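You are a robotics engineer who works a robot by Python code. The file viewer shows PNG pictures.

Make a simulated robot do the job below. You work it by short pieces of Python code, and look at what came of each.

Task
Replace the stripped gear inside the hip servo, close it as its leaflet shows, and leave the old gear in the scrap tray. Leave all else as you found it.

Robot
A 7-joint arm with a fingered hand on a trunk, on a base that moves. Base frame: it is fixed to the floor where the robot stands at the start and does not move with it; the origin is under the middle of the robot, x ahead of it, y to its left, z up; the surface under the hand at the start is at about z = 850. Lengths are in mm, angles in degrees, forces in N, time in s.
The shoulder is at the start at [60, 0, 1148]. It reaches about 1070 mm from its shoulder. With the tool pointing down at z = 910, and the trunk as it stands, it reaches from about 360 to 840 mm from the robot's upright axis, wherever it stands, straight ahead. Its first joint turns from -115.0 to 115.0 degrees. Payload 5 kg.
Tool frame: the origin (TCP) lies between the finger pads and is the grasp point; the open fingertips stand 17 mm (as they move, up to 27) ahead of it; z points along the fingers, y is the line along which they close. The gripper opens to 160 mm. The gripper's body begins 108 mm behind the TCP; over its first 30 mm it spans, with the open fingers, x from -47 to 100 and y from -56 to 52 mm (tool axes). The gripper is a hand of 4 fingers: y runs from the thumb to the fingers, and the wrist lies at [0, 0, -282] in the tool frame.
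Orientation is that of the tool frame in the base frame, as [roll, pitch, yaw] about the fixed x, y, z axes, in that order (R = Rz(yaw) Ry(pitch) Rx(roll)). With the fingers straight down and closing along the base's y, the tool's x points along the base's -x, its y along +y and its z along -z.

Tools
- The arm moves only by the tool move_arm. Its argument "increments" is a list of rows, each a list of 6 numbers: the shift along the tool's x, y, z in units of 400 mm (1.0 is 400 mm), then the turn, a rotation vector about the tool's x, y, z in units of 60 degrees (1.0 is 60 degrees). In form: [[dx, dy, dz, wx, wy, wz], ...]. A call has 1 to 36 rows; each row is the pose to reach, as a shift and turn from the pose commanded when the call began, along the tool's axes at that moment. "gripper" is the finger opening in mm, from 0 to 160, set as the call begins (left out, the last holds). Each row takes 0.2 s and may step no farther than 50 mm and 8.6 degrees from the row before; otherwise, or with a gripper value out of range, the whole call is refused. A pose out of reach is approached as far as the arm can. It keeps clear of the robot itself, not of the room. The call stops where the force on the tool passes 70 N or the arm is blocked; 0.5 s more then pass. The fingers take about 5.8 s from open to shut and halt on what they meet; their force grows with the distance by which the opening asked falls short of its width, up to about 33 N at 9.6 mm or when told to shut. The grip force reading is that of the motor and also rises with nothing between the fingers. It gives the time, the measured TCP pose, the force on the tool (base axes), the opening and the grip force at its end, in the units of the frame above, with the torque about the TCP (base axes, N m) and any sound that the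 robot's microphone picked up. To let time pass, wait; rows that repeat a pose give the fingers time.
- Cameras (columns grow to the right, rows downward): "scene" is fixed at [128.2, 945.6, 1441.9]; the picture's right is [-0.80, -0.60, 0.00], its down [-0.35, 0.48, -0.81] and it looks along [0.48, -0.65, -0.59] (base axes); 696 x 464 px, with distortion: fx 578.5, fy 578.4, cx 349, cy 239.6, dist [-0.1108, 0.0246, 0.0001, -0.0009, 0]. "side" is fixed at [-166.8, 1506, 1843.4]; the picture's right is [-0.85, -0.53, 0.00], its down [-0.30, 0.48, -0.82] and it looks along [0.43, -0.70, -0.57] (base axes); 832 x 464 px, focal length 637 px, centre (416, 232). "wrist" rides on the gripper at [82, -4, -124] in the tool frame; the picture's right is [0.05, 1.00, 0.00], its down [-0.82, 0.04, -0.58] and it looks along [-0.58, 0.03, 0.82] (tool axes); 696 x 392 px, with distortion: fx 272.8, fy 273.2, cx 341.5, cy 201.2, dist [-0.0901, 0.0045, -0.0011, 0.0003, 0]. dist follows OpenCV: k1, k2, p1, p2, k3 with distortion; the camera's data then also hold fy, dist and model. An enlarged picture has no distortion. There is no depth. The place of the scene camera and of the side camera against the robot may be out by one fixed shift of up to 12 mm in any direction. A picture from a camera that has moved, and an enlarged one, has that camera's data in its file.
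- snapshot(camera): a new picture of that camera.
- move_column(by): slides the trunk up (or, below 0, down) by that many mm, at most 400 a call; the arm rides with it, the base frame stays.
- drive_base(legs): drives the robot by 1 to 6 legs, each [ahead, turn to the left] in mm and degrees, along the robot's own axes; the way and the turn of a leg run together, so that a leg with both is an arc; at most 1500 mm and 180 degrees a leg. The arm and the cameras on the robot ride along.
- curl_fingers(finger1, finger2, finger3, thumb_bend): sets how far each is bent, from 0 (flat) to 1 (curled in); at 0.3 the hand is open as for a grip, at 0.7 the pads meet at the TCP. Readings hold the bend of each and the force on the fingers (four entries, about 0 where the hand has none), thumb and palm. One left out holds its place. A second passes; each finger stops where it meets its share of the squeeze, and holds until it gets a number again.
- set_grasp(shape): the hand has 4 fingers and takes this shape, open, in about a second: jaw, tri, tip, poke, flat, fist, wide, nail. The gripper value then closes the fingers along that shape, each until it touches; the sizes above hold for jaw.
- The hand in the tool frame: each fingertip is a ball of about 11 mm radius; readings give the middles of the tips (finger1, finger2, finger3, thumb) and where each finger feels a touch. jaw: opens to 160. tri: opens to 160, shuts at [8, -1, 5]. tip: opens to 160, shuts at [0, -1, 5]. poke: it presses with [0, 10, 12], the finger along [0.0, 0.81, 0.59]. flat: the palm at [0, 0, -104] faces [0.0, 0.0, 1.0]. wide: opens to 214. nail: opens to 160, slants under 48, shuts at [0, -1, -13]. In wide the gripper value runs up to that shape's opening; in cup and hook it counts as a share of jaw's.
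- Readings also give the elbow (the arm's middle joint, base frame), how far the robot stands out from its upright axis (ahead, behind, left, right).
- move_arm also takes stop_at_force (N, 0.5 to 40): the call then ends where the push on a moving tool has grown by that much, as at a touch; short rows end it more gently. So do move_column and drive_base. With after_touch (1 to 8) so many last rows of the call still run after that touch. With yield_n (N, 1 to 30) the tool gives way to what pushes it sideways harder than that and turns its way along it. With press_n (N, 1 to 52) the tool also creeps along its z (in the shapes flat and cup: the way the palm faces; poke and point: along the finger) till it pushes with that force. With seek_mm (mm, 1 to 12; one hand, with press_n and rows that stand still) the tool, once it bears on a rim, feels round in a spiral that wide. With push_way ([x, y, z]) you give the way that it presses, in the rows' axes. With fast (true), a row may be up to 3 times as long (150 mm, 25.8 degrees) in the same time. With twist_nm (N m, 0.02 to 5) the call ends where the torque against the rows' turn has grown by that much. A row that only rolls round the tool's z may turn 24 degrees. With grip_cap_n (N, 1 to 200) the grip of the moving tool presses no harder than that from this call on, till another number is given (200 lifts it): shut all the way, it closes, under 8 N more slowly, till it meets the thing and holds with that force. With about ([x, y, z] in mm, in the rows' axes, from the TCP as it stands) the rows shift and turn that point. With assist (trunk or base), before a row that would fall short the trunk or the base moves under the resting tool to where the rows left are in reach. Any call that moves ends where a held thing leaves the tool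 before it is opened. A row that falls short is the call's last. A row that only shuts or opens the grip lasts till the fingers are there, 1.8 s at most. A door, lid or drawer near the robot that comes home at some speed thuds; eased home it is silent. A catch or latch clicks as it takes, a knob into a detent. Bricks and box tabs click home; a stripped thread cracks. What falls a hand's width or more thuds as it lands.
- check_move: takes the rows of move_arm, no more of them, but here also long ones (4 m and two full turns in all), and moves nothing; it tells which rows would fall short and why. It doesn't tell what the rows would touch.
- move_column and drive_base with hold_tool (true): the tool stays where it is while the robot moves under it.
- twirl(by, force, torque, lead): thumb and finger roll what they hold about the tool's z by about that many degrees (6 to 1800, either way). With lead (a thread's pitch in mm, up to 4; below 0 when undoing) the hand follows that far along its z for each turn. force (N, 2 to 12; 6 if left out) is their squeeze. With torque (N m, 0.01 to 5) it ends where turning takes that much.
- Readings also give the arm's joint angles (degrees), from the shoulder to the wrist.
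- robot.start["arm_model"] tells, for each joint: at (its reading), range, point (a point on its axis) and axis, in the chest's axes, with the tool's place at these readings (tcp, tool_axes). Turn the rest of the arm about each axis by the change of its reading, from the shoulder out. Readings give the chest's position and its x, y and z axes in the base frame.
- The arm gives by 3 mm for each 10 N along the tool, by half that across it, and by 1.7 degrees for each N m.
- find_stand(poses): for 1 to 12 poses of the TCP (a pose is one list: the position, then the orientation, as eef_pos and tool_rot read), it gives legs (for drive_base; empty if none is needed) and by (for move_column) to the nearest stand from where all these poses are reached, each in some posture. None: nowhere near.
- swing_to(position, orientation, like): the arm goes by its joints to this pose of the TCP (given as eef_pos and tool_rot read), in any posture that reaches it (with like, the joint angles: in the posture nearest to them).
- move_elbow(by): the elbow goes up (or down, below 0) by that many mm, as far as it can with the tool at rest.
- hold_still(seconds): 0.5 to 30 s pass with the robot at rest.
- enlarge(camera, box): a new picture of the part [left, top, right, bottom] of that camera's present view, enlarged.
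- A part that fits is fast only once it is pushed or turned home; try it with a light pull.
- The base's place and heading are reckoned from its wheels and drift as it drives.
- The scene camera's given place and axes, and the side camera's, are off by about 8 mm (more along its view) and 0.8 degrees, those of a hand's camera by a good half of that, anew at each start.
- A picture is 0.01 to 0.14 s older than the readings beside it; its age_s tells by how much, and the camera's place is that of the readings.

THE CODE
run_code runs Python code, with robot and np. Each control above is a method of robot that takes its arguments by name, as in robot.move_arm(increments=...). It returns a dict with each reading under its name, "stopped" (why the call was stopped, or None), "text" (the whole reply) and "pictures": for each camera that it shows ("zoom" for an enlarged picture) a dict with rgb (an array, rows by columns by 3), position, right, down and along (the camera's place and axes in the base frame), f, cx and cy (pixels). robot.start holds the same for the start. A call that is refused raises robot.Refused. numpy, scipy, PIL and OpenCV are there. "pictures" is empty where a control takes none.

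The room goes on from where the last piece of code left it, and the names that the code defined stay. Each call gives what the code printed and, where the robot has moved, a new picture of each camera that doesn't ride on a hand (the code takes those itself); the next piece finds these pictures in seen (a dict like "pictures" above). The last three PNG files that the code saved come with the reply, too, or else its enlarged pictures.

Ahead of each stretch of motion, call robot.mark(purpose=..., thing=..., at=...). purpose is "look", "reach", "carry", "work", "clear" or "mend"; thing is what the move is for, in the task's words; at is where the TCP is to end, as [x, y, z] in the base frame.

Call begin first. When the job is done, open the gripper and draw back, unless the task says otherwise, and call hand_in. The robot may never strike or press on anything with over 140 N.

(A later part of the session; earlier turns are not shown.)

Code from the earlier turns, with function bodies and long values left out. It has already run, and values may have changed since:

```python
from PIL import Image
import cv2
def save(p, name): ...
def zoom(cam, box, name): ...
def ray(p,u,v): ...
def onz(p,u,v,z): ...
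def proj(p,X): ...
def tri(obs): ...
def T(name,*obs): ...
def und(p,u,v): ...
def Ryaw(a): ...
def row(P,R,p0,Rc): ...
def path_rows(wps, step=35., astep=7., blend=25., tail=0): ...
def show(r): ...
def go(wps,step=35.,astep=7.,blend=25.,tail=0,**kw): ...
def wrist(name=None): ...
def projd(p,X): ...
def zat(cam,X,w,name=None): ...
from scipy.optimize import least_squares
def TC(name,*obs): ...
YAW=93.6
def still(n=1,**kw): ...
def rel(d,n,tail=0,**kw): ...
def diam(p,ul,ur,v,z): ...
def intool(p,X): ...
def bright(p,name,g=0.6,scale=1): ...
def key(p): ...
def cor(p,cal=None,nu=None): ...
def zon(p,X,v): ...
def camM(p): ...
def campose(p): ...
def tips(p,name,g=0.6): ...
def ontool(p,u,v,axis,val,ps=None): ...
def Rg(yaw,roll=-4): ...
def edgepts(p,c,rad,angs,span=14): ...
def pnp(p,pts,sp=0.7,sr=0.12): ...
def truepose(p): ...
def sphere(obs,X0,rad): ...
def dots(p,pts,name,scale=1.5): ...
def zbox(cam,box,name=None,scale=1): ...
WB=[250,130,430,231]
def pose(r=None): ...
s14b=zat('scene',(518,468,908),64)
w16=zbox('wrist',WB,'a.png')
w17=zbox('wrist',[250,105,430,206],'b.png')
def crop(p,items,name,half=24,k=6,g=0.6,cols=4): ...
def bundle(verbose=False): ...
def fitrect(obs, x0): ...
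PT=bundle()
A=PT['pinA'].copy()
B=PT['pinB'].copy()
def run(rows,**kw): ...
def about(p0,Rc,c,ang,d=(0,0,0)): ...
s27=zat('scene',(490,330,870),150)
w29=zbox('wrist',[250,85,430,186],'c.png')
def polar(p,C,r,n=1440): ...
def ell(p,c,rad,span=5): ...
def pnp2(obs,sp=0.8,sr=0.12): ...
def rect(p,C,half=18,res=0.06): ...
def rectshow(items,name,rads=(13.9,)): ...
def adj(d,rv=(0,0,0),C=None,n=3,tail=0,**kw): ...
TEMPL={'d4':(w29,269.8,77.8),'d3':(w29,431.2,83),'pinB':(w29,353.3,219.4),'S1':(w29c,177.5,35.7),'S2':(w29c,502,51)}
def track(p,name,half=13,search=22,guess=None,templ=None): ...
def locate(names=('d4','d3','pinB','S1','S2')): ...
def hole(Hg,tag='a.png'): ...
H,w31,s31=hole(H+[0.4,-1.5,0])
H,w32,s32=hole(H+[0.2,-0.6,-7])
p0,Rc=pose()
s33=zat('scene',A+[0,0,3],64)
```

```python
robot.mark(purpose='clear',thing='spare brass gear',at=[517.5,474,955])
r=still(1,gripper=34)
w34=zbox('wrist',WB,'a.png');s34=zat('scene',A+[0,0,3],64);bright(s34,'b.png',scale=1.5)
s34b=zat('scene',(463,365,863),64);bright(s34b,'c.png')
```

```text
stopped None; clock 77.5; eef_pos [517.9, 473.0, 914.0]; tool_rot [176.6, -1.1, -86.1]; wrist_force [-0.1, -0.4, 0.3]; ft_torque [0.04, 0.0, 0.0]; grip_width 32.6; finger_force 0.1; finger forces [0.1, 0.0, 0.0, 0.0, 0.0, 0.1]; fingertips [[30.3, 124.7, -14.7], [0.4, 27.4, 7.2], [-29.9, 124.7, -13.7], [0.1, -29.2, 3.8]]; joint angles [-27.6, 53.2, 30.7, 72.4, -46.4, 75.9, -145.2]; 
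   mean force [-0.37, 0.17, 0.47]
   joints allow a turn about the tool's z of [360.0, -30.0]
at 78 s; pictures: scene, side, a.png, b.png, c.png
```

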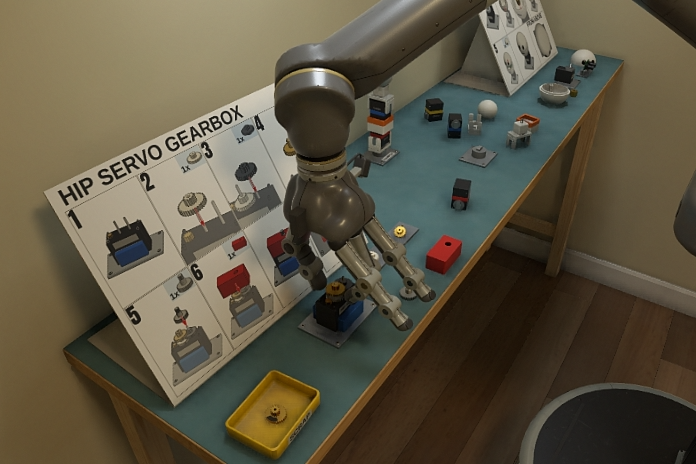

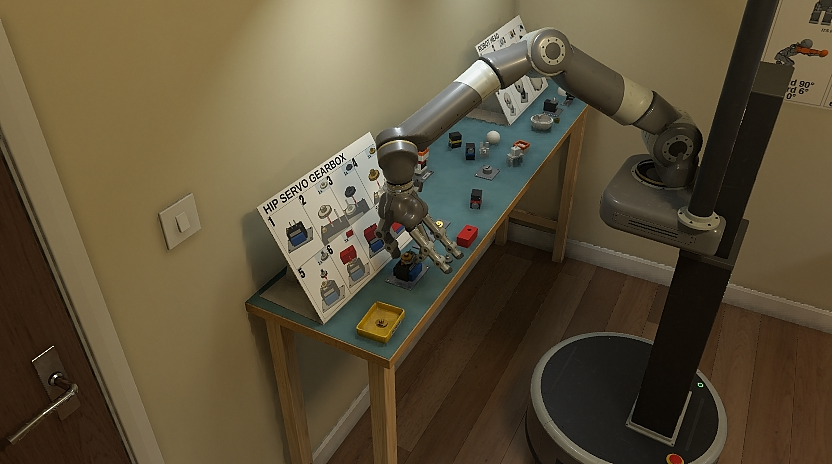

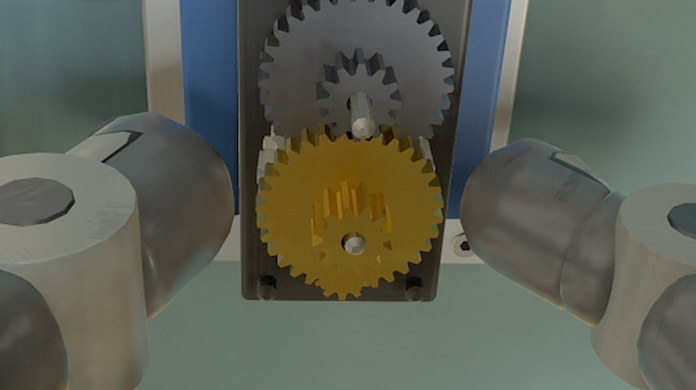

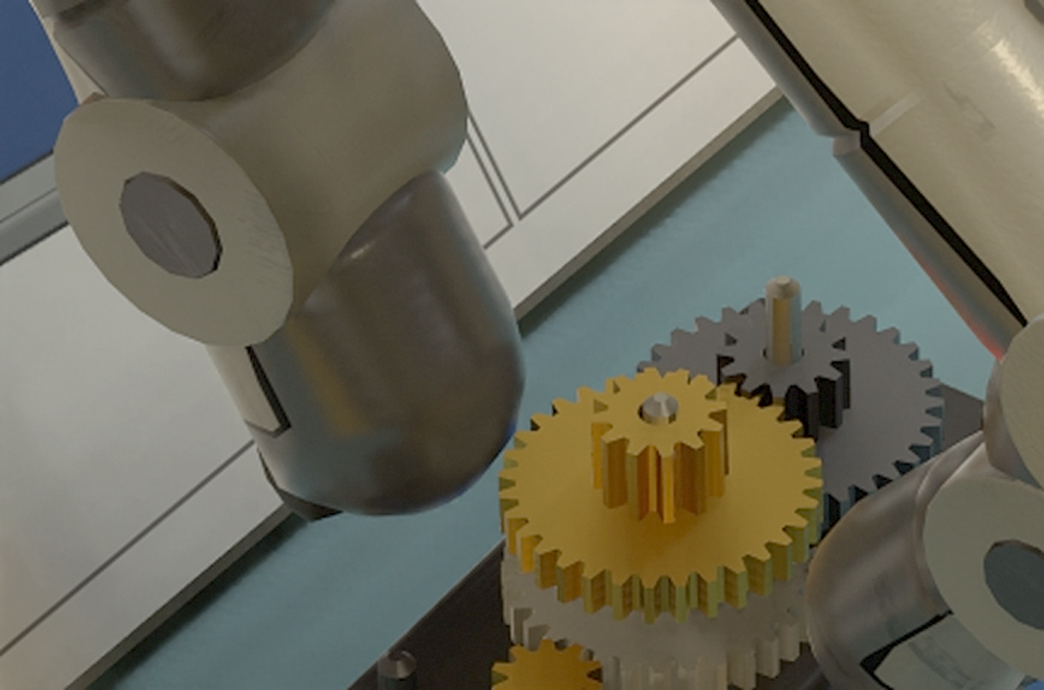

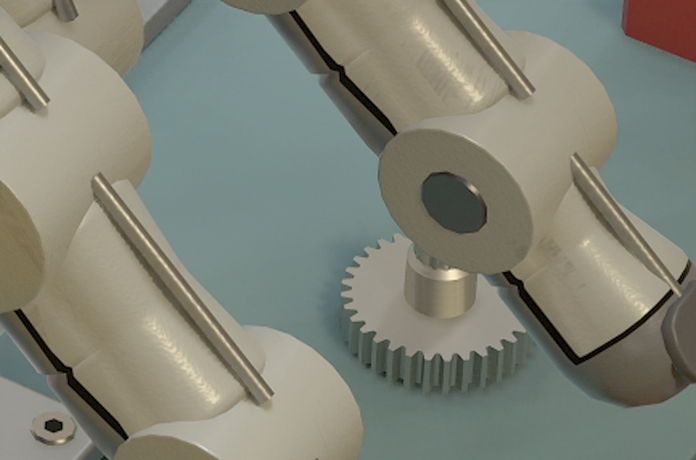

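```python
locate()
rectshow([(w34,[A[0],A[1],910.3]),(s34,[A[0],A[1],910.3])],'a.png')
def around(p,X,hw=150,hh=150):
    u,v=proj(cor(p),X);im=(255*(p['rgb']/255.)**0.6).astype(np.uint8)
    return cv2.resize(cv2.getRectSubPix(im,(2*hw,2*hh),(float(u),float(v))),None,fx=2,fy=2,interpolation=cv2.INTER_CUBIC)
s34c=zat('scene',(518,468,908),64)
im=np.hstack([around(s14b,A-[0,0,12],125),around(s34c,A-[0,0,12],125)])
Image.fromarray(im).save('b.png')
rectshow([(w34,[A[0],A[1],918]),(s34,[A[0],A[1],918]),(s14b,[A[0],A[1],918])],'c.png',rads=(5.7,1.78))
print(onz(cor(s34b),440,297,856),onz(cor(s27),397,319,871))
```

```text
d4 255.6 182.2 0.82; d3 433.4 188.4 0.97; pinB 347.8 341.4 0.92; S1 175.6 178.6 0.99; S2 520.4 196.2 0.99; pnp [0.61, -0.2, 0.44, 0.16, -0.2, 0.02] [ 0.8 -1.   0.3 -1.4 -0.1  1.4 -0.7  0.3 -0.5  0.9]
true [518.02 473.52 915.34] [176.65  -0.94 -86.  ]
[462.85 367.59 856.  ] [463.05 367.44 871.  ]
at 78 s; pictures: a.png, b.png, c.png
```

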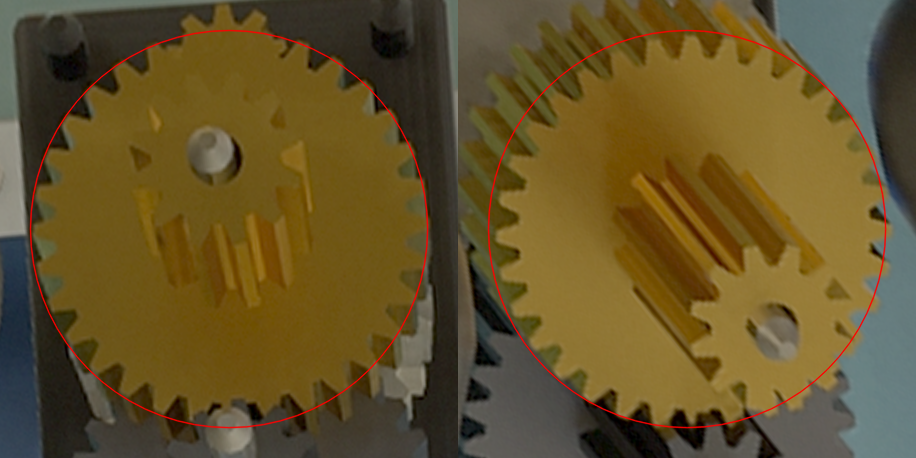

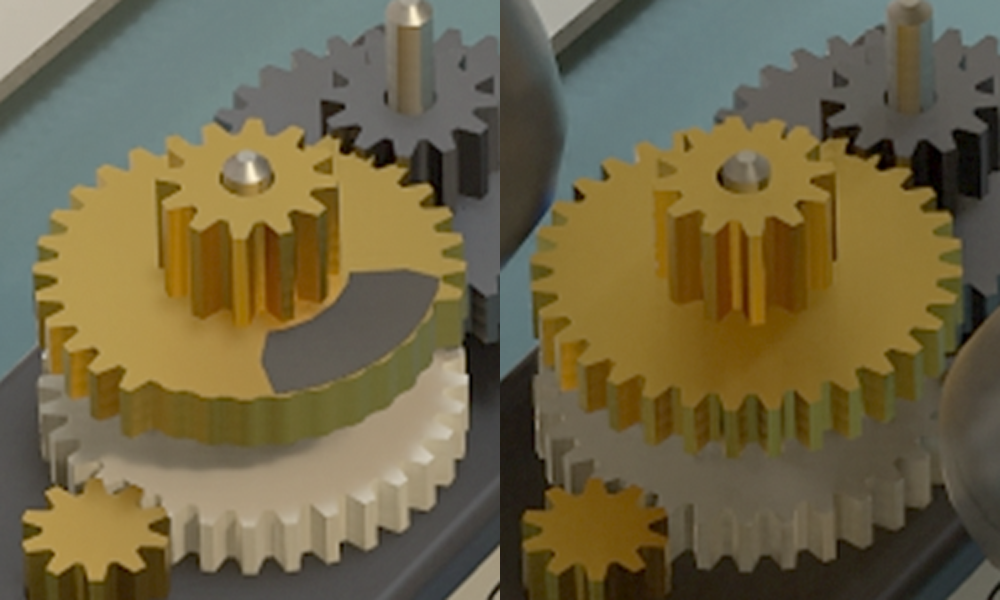

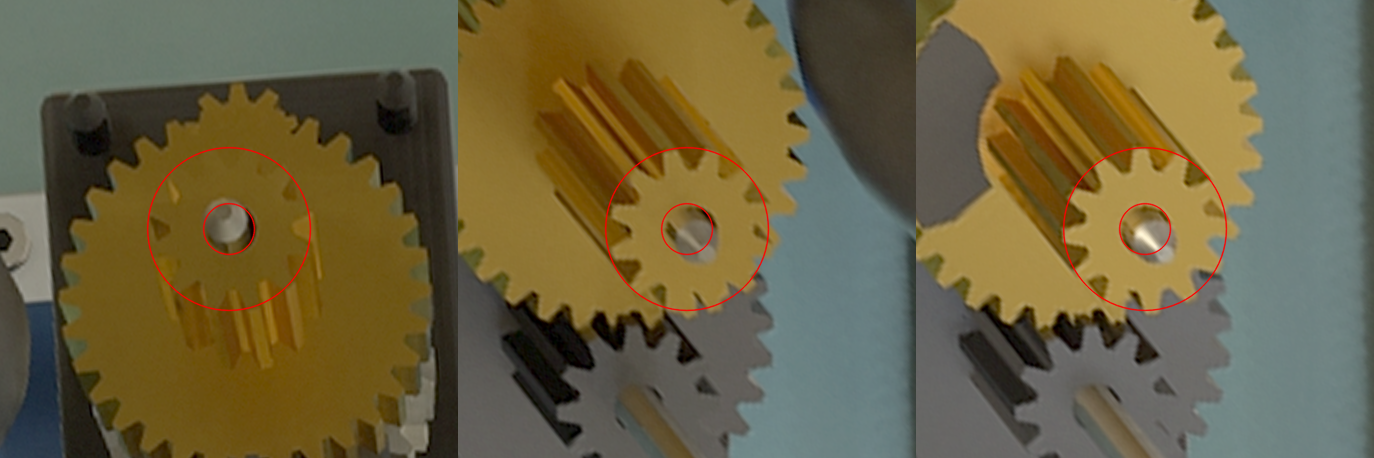

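```python
O=np.array([463.0,367.5,871.0])
Rt=Rg(YAW,-4); tgtO=O-[0,0,1.3]-Rt@[0,0,5.3]
p0,Rc=pose()
robot.mark(purpose='clear',thing='spare brass gear',at=[517.5,474,955])
rows=path_rows([(p0+[0,0,50],Rc),(tgtO+[0,0,80],Rt),(tgtO+[0,0,14],Rt)],step=24,blend=[18,35])
print(np.round(np.array(rows)[:,:3]*400,1))
robot.mark(purpose='reach',thing='output gear',at=[float(x) for x in tgtO])
r=run(rows)
print(pose()[0],tgtO)
w35=zbox('wrist',WB,'a.png');s35=zat('scene',O,64);bright(s35,'b.png')
```

```text
[[  0.2   0.6  -9.4]
 [  0.5   1.7 -28.1]
 [  8.8   7.6 -47.3]
 [ 28.8  19.6 -45.8]
 [ 48.8  31.6 -42.8]
 [ 68.8  43.5 -39.8]
 [ 88.2  54.9 -33.8]
 [100.6  61.5 -15.7]
 [101.8  61.1   7.6]
 [101.5  60.1  23.3]
 [101.4  59.7  31.1]]
stopped None; clock 80.2; eef_pos [463.9, 366.5, 890.4]; tool_rot [176.1, -0.4, -86.6]; wrist_force [0.5, 0.5, 0.2]; ft_torque [0.02, 0.01, 0.02]; grip_width 32.4; finger_force 0.1; finger forces [0.0, 0.0, 0.0, 0.1, 0.0, 0.0]; fingertips [[30.4, 123.9, -13.8], [0.4, 27.4, 7.2], [-29.8, 123.9, -13.1], [0.1, -29.2, 3.8]]; joint angles [-16.5, 41.9, 32.9, 99.9, -40.8, 57.8, -138.3]; 
   joints allow a turn about the tool's z of [360.0, -40.0]
[463.49 367.43 889.98] [463.37 367.52 874.99]
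at 80 s; pictures: scene, side, a.png, b.png
```

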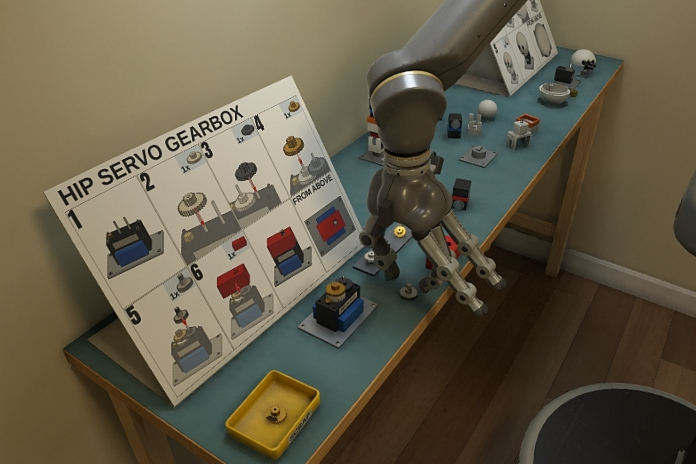

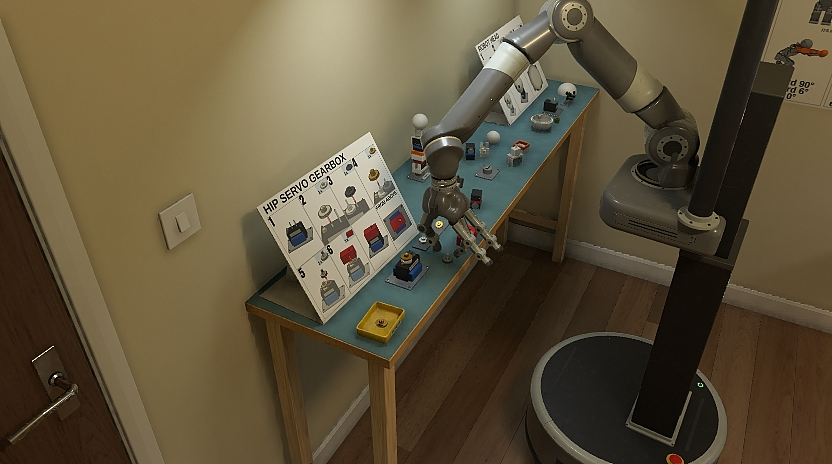

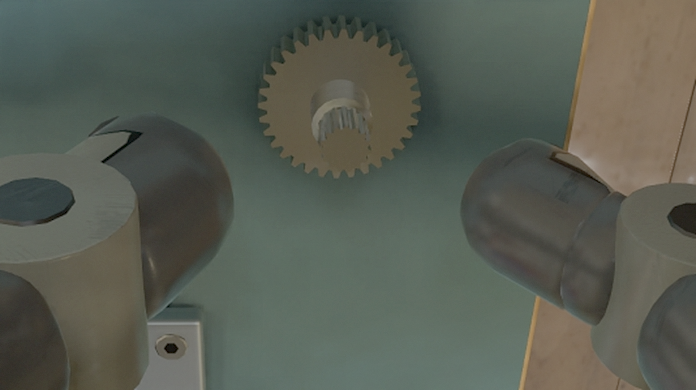

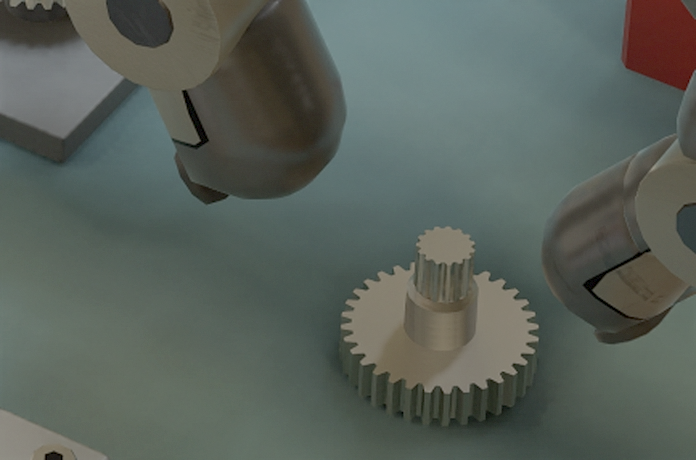

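```python
PT['out2']=onz(cor(s35),445.3,245,871.0);PT['out2w']=PT['out2']-[0,0,15];print(PT['out2'])
pnp2([(w35,'out2',345,149),(w35,'out2w',339.5,104),(w35,'S2',171.5,348)])
P,R=truepose(w35);P6,R6=truepose(w16)
ref=R6.T@(PT['out']-P6);print('ref',ref,P6,'now',R.T@(PT['out2']-P),P)
d=PT['out2']-R@np.array([0.0,0.0,ref[2]])-P;print(d)
p0,Rc=pose()
r=run([row(p0+[d[0],d[1],z],Rc,p0,Rc) for z in (-3.5,-8,-11.5,d[2]+1,d[2])],gripper=15,stop_at_force=3)
w36=zbox('wrist',WB,'a.png');s36=zat('scene',O,64);bright(s36,'b.png')
```

```text
[463.44 367.01 871.  ]
pnp [0.78, 0.74, 0.26, 0.07, -0.02, -0.08] [ 0.2 -1.   0.   1.2 -0.4 -0. ]
ref [-0.46 -0.15  3.32] [476.02 364.73 874.34] now [ 1.98 -0.77 18.82] [463.86 369.1  889.82]
[ -0.19  -2.06 -15.51]
stopped None; clock 81.5; eef_pos [463.3, 365.4, 872.9]; tool_rot [176.1, -0.3, -86.6]; wrist_force [-0.6, 0.3, -0.2]; ft_torque [0.03, -0.02, -0.01]; grip_width 16.1; finger_force 0.1; finger forces [0.0, 0.0, 0.1, 0.0, 0.0, 0.0]; fingertips [[29.8, 125.1, -15.1], [0.2, 17.9, 5.9], [-30.3, 123.8, -15.0], [-0.3, -20.5, 4.3]]; joint angles [-16.7, 43.2, 32.3, 100.4, -41.2, 55.8, -137.3]; 
   joints allow a turn about the tool's z of [360.0, -40.0]
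at 82 s; pictures: scene, side, a.png, b.png
```

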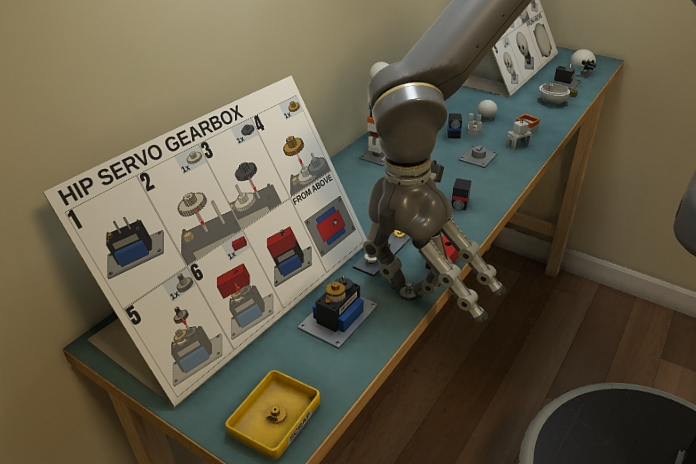

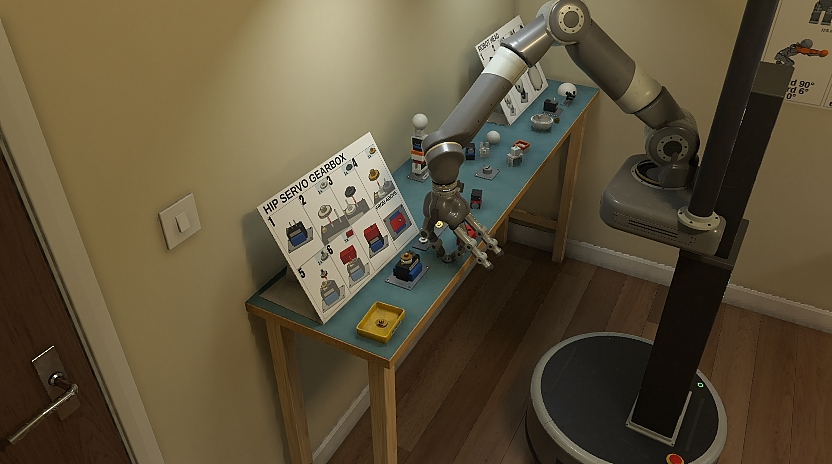

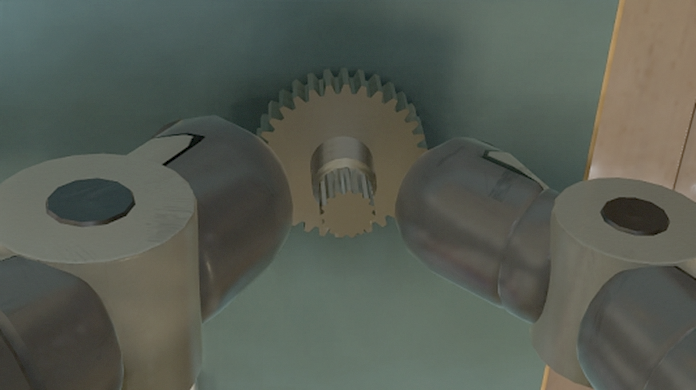

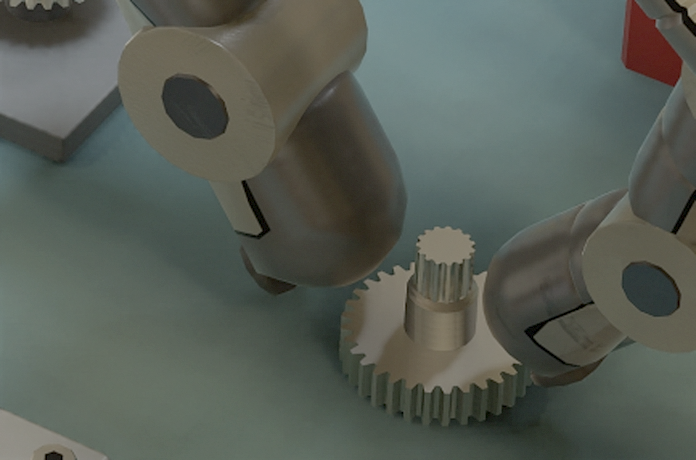

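```python
r=still(4,gripper=0,grip_cap_n=7)
w37=zbox('wrist',WB,'a.png');s37=zat('scene',O,64);bright(s37,'b.png')
```

```text
stopped None; clock 83.4; eef_pos [463.3, 365.3, 872.9]; tool_rot [176.1, -0.3, -86.5]; wrist_force [-0.1, 0.4, -0.5]; ft_torque [-0.02, -0.01, 0.03]; grip_width 5.1; finger_force 6.7; finger forces [0.0, 5.9, 0.0, 0.1, 5.9, 0.0]; fingertips [[29.8, 101.2, 1.8], [0.4, 10.7, 6.1], [-30.1, 100.8, 1.8], [0.2, -14.8, 3.5]]; joint angles [-16.6, 43.2, 32.3, 100.4, -41.2, 55.8, -137.2]; 
   mean force [0.11, -0.08, 0.08]
   touch [None, [-1.0, 3.3, 5.2], None, [-1.4, -5.6, 4.9]]
   joints allow a turn about the tool's z of [360.0, -40.0]
at 83 s; pictures: scene, side, a.png, b.png
```

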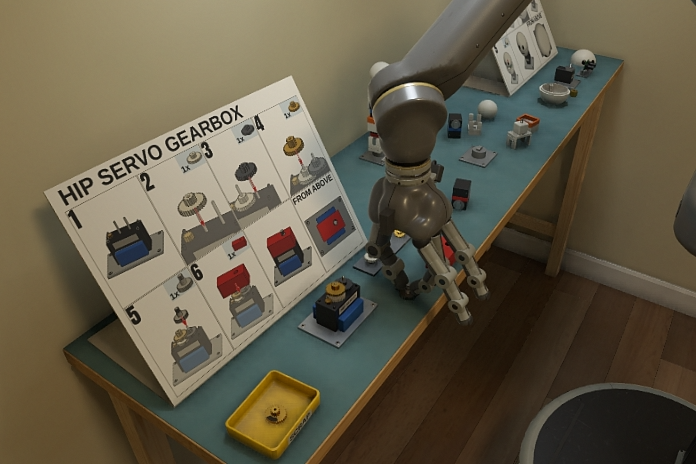

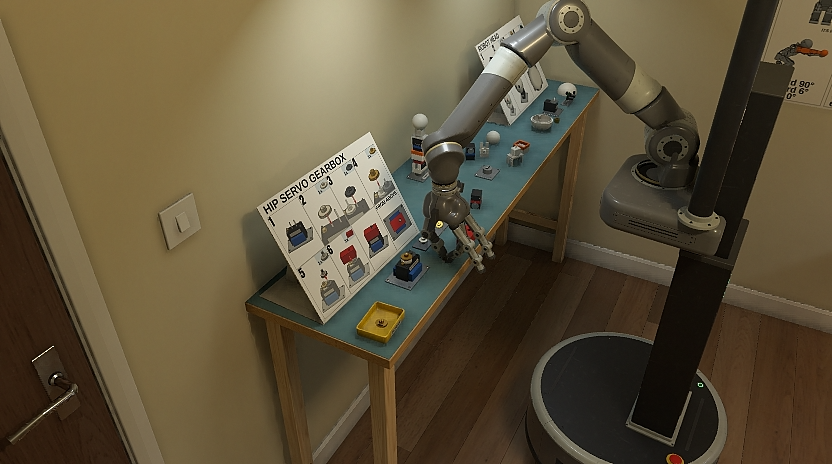

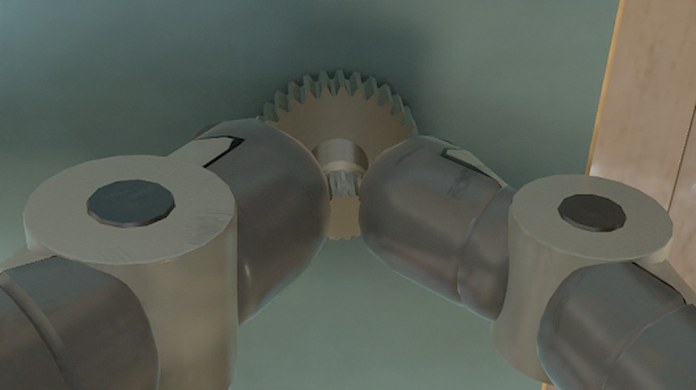

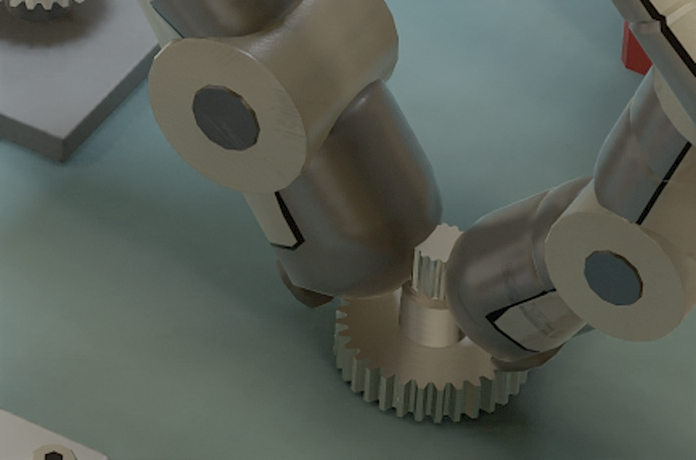

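```python
p0,Rc=pose()
hov=np.array([B[0],B[1],926.0+21])-Rt@[-0.6,-0.7,3.3]
robot.mark(purpose='carry',thing='output gear',at=[float(hov[0]),float(hov[1]),936.0])
r=go([(p0+[0,0,90],Rt),(hov+[0,0,14],Rt),(hov,Rt)],step=22,blend=[40,7])
print(pose()[0],hov)
locate(('d4','d3','S1','S2'))
w38=zbox('wrist',WB,'a.png',scale=1.5);s38=zat('scene',B+[0,0,8],64);bright(s38,'b.png',scale=1.5)
P,R=truepose(w38);C=P+R@[-0.6,-0.7,3.3]-[0,0,15];print(C,C-B)
rectshow([(w38,C),(s38,C)],'c.png',rads=(13.9,5))
```

```text
11 rows
stopped None; clock 86.1; eef_pos [518.0, 456.2, 952.0]; tool_rot [175.9, 0.1, -86.6]; wrist_force [0.6, -0.1, -0.9]; ft_torque [0.0, 0.0, -0.02]; grip_width 5.1; finger_force 7.0; finger forces [0.0, 5.8, 0.0, 0.0, 5.8, 0.0]; fingertips [[30.1, 94.5, 5.5], [0.4, 10.7, 6.1], [-30.2, 95.2, 5.7], [0.2, -14.8, 3.5]]; joint angles [-24.1, 48.9, 32.6, 75.3, -45.1, 77.5, -147.2]; 
   touch [None, [-1.0, 2.5, 4.3], None, [-0.2, -4.2, 5.0]]
   joints allow a turn about the tool's z of [360.0, -30.0]
[518.36 455.98 952.24] [518.05 455.87 950.34]
d4 270.6 184.6 0.57; d3 409.2 187.6 0.92; S1 200.4 184.6 0.96; S2 484.6 194.8 0.97; pnp [-0.53, -0.02, -0.06, 0.15, -0.07, 0.06] [ 0.5 -0.9 -0.7  0.5  0.2  0.6]
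true [518.2  455.75 952.41] [175.97   0.24 -86.5 ]
[518.63 456.39 934.07] [ 0.16 -0.11 14.15]
at 86 s; pictures: scene, side, a.png, b.png, c.png
```

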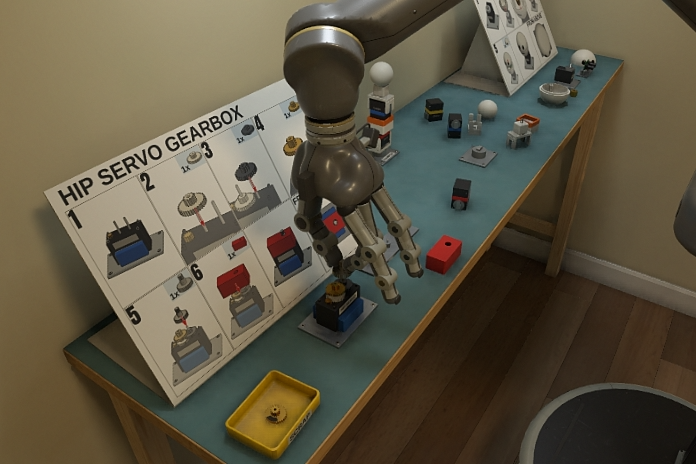

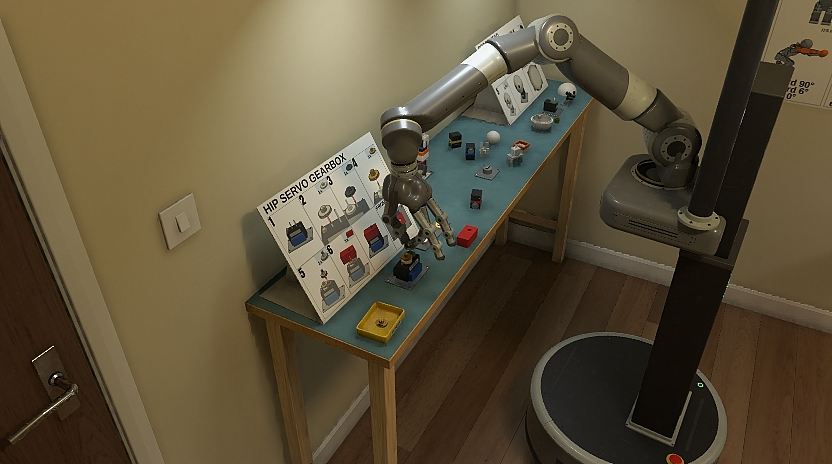

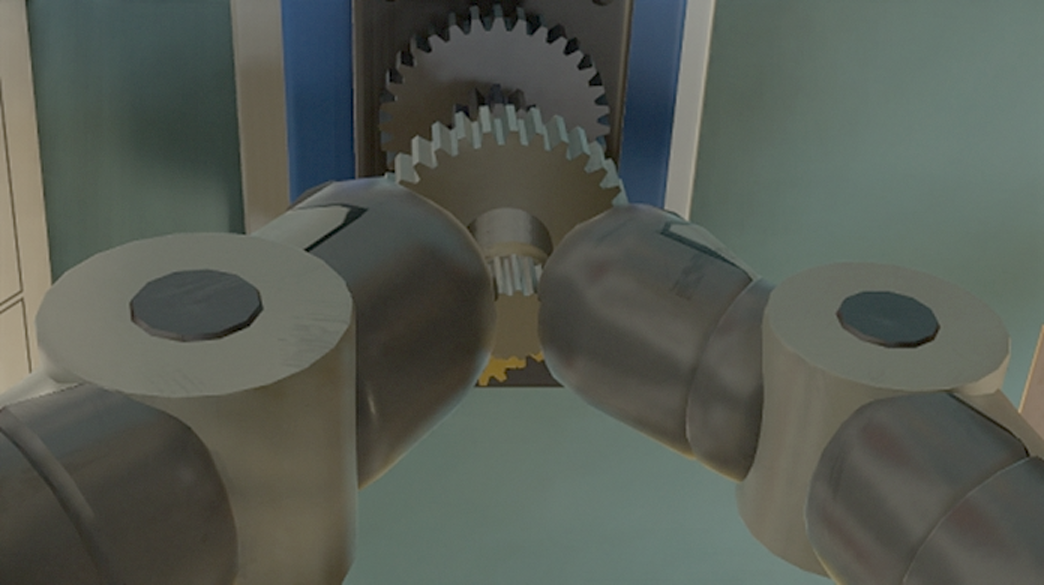

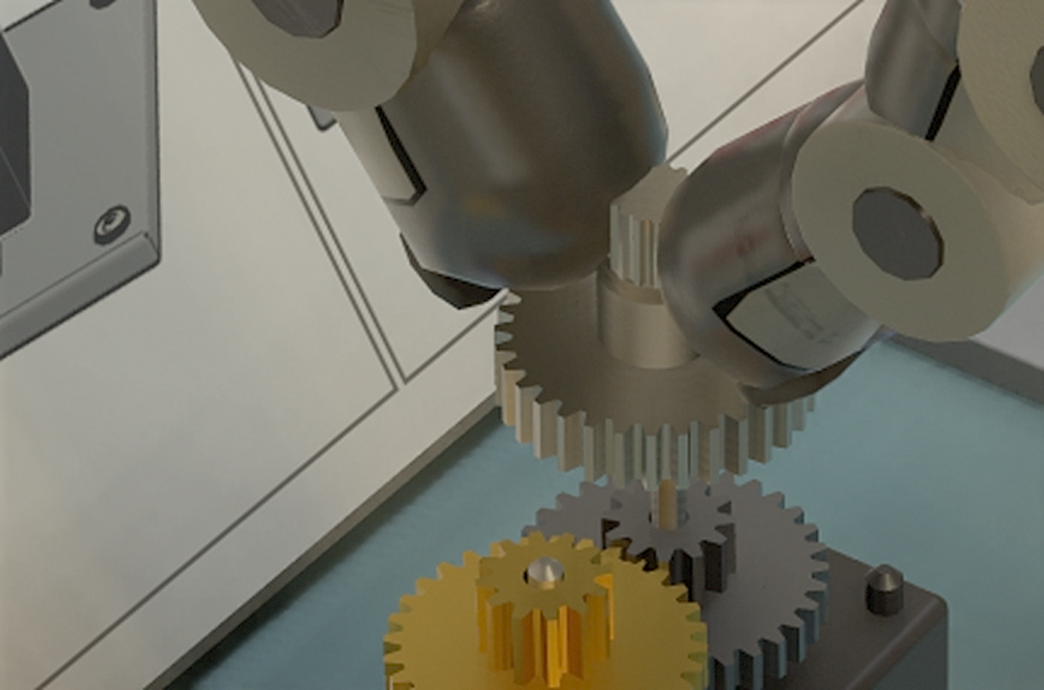

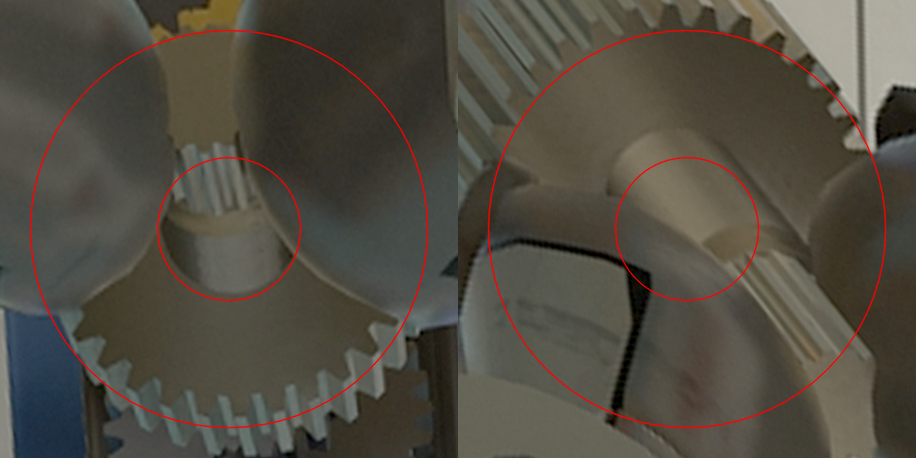

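```python
rectshow([(s35,PT['out2w']),(w35,PT['out2w']),(s35,PT['out2'])],'a.png',rads=(13.9,12.2,5,4))
def big(p,box,k,name):
    l,t,r_,b=box;im=(255*(p['rgb'][t:b,l:r_]/255.)**0.5).astype(np.uint8)
    im=cv2.resize(im,None,fx=k,fy=k,interpolation=cv2.INTER_CUBIC);Image.fromarray(im).save(name)
big(w38,(245,55,435,250),5,'b.png');big(s38,(320,100,555,335),4,'c.png')
```

```text
at 86 s; pictures: a.png, b.png, c.png
```

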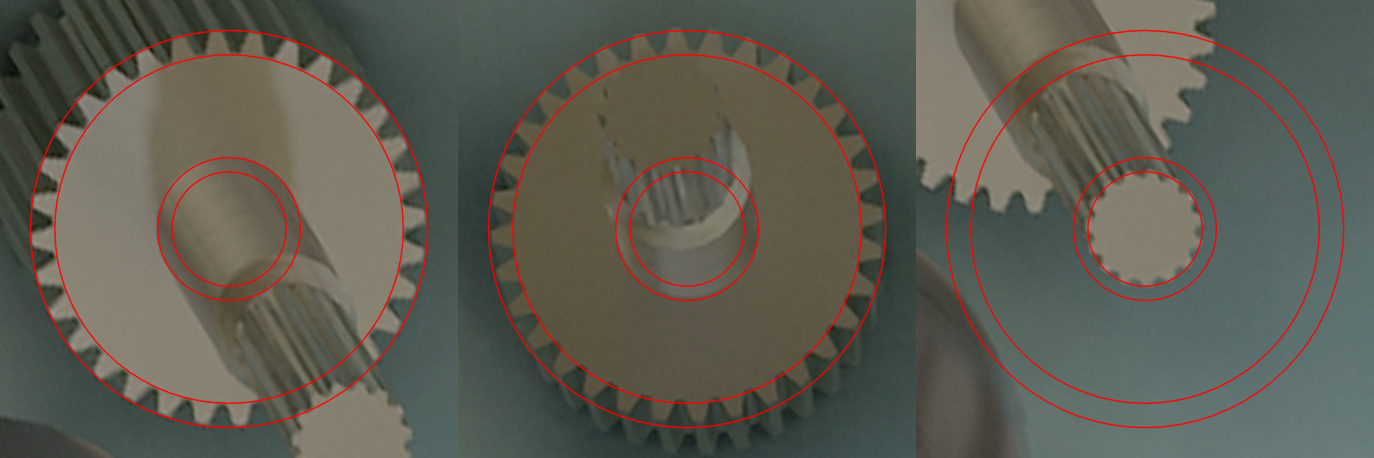

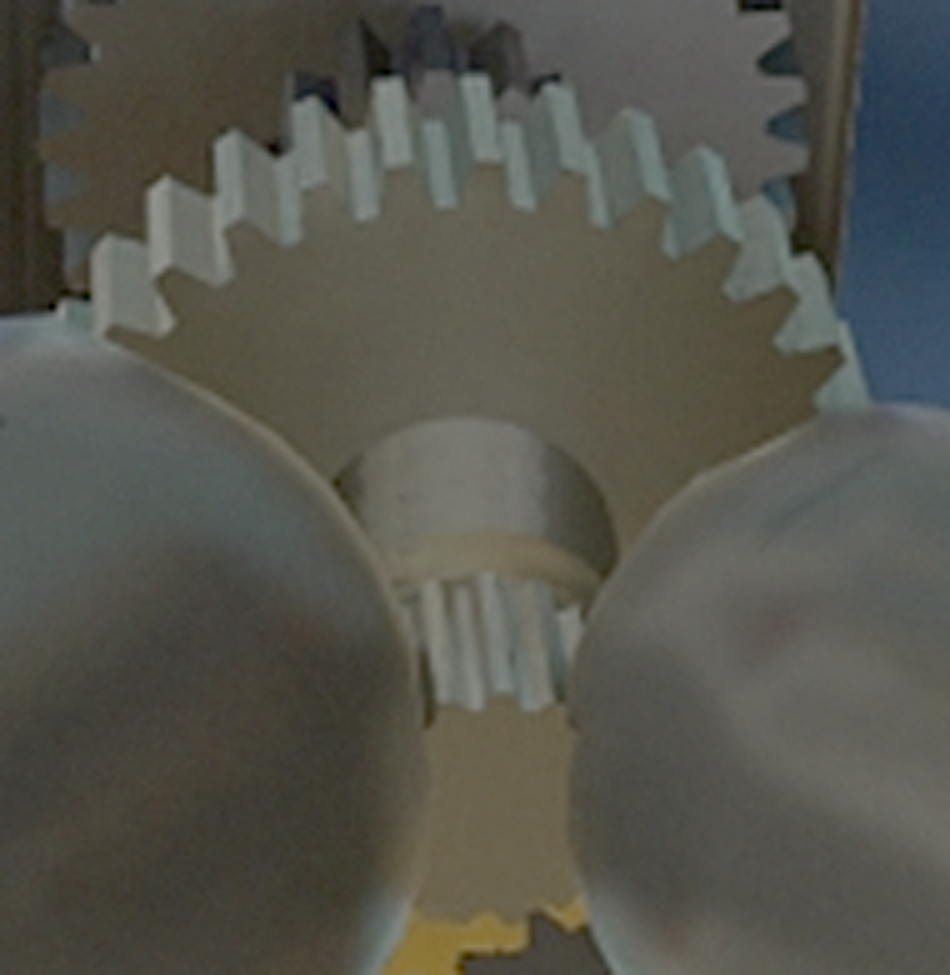

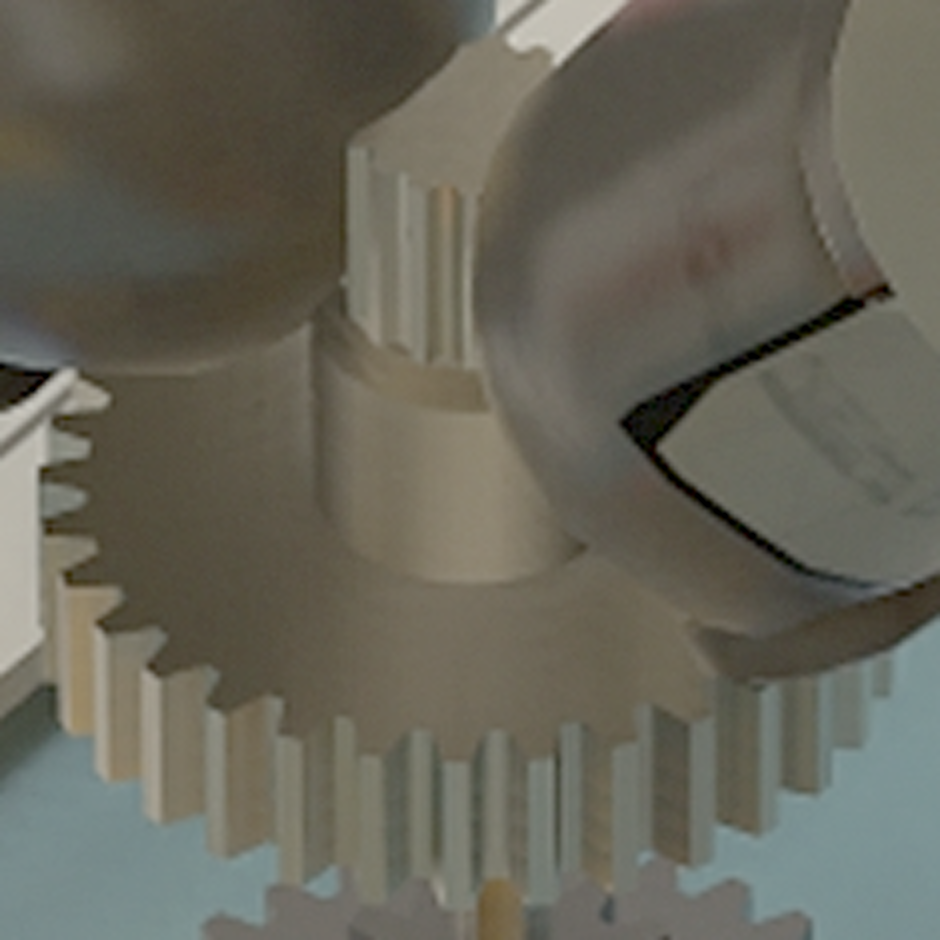

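```python
def cp(pts,l,t,k): return [(l+(x+.5)/k-.5,t+(y+.5)/k-.5) for x,y in pts]
Wp=[(13.85,0,[(163,273),(233,226),(313,186),(397,166),(487,160),(571,172),(654,197),(727,236),(790,289),(838,353)]),
(13.85,-6,[(101,244),(158,183),(226,133),(304,99),(390,78),(476,74),(558,85),(638,111),(709,150)]),
(12.15,0,[(168,332),(221,281),(290,243),(367,219),(446,208),(523,210),(602,226),(673,254),(733,296),(781,348)]),
(4.85,0,[(345,478),(385,438),(430,420),(470,417),(520,427),(570,458),(603,502)]),
(3.9,15,[(445,703),(500,695),(555,705),(440,921),(510,924)])]
Sp=[(13.85,0,[(62,578),(101,628),(151,674),(217,711),(291,740),(372,758),(458,762),(542,759),(625,744),(701,720)]),
(13.85,-6,[(67,731),(104,778),(155,820),(220,856),(700,865),(767,831),(822,789),(865,744)]),
(4.85,0,[(325,510),(360,555),(410,578),(465,585),(520,578),(575,553)]),
(3.9,15,[(356,148),(404,180),(450,188),(535,48),(490,37)])]
Wp=[(a,b,cp(c,245,55,5)) for a,b,c in Wp];Sp=[(a,b,cp(c,320,100,4)) for a,b,c in Sp]
def fitgear(sets,C0):
    def f(x):
        n=np.array([x[3],x[4],1.]);n/=np.linalg.norm(n);res=[]
        for p,S in sets:
            q=cor(p)
            for rad,z,pts in S:
                c=x[:3]+n*z
                for u,v in pts:
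                    o,d=ray(q,u,v);X=o+d*((c-o)@n)/(d@n);res.append(np.linalg.norm(X-c)-rad)
        return np.array(res)
    s=least_squares(f,np.r_[C0,0,0]);x=s.x;n=np.array([x[3],x[4],1.])
    print('bottom rel pin',x[:3]-6*n-B,'tilt deg',np.degrees(x[3:]),'rms',s.fun.std());return x[:3]-6*n,n,s.fun
Cb,n,res=fitgear([(w38,Wp),(s38,Sp)],C);print(res)
P,R=truepose(w38);gear_b=R.T@(Cb-P);gear_n=R.T@n;print(gear_b,gear_n)
```

```text
bottom rel pin [0.23 1.07 7.11] tilt deg [-0.06 -0.56] rms 0.11385097512145352
[-0.18 -0.23 -0.1  -0.12 -0.09 -0.16 -0.13 -0.12 -0.13 -0.18 -0.04 -0.01
  0.05  0.02  0.03  0.01 -0.02 -0.04 -0.05  0.03  0.17  0.13  0.05  0.03
  0.05  0.1   0.19  0.17  0.14 -0.15  0.11  0.2   0.19  0.15  0.07  0.05
  0.04  0.04  0.11  0.21  0.17 -0.06 -0.14 -0.04 -0.04  0.05  0.09 -0.04
  0.01 -0.01 -0.    0.01 -0.03 -0.07 -0.09 -0.07 -0.11 -0.16 -0.09  0.
  0.18  0.26  0.23  0.13 -0.05  0.02 -0.02 -0.13  0.04  0.07]
[-1.68 -2.39 25.29] [ 0.01  0.07 -1.  ]
at 86 s; pictures: none, as the robot has not moved
```

```python
r=adj([-0.23,-1.2,-5.3],n=3)
TEMPL['d4']=(w29,269.8,77.8)
def outpos(guess):
    P,R=locate(('d4','d3','S1','S2'))
    w=zbox('wrist',WB);s=zat('scene',B+[0,0,8],64)
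    u0,v0=proj(cor(w38),Cb);u1,v1=proj(cor(s38),Cb)
    u,v,sc=track(w,'h',half=20,search=10,guess=(338,100),templ=(w38,338,100))
    g=proj(cor(s),guess)-[u1,v1]
    u2,v2,sc2=track(s,'h',half=26,search=10,guess=(385+g[0],268+g[1]),templ=(s38,385,268))
    print(u,v,sc,u2,v2,sc2)
    X=TC('bottom',(w,u0+u-338,v0+v-100),(s,u1+u2-385,v1+v2-268));print('rel pin',X-B,'by hand pose',P+R@gear_b-B)
    bright(s,'b.png',scale=1.5);rectshow([(w,X+[0,0,6]),(s,X+[0,0,6])],'c.png',rads=(13.9,4.9));return X,w,s
X,w39,s39=outpos(Cb+[-0.23,-1.1,-5.3])
```

```text
stopped None; clock 87.0; eef_pos [517.4, 453.5, 944.6]; tool_rot [175.9, 0.1, -86.7]; wrist_force [-0.6, 0.2, -0.4]; ft_torque [-0.02, -0.02, -0.05]; grip_width 5.1; finger_force 7.0; finger forces [0.1, 5.8, 0.1, 0.1, 5.8, 0.0]; fingertips [[30.1, 94.5, 5.5], [0.4, 10.7, 6.1], [-30.2, 95.2, 5.7], [0.2, -14.8, 3.5]]; joint angles [-23.9, 49.1, 32.6, 76.0, -44.9, 76.5, -146.7]; 
   touch [None, [-1.1, 3.6, 4.8], None, [0.2, -4.6, 5.6]]
   joints allow a turn about the tool's z of [360.0, -30.0]
d4 276.2 175.6 0.56; d3 419.0 179.4 0.91; S1 200.2 175.0 0.97; S2 491.4 185.2 0.96; pnp [0.56, 1.14, 0.77, 0.13, -0.07, 0.06] [ 0.2 -0.6 -0.8  0.5  0.4  0.4]
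true [518.03 454.48 946.61] [175.95   0.26 -86.5 ]
338.15 100.25 0.9951537 393.85 297.65 0.9834578
bottom [518.46 456.26 921.36] [0. 0.]
rel pin [-0.01 -0.23  1.43] by hand pose [ 0.04 -0.18  1.3 ]
at 87 s; pictures: scene, side, b.png, c.png
```

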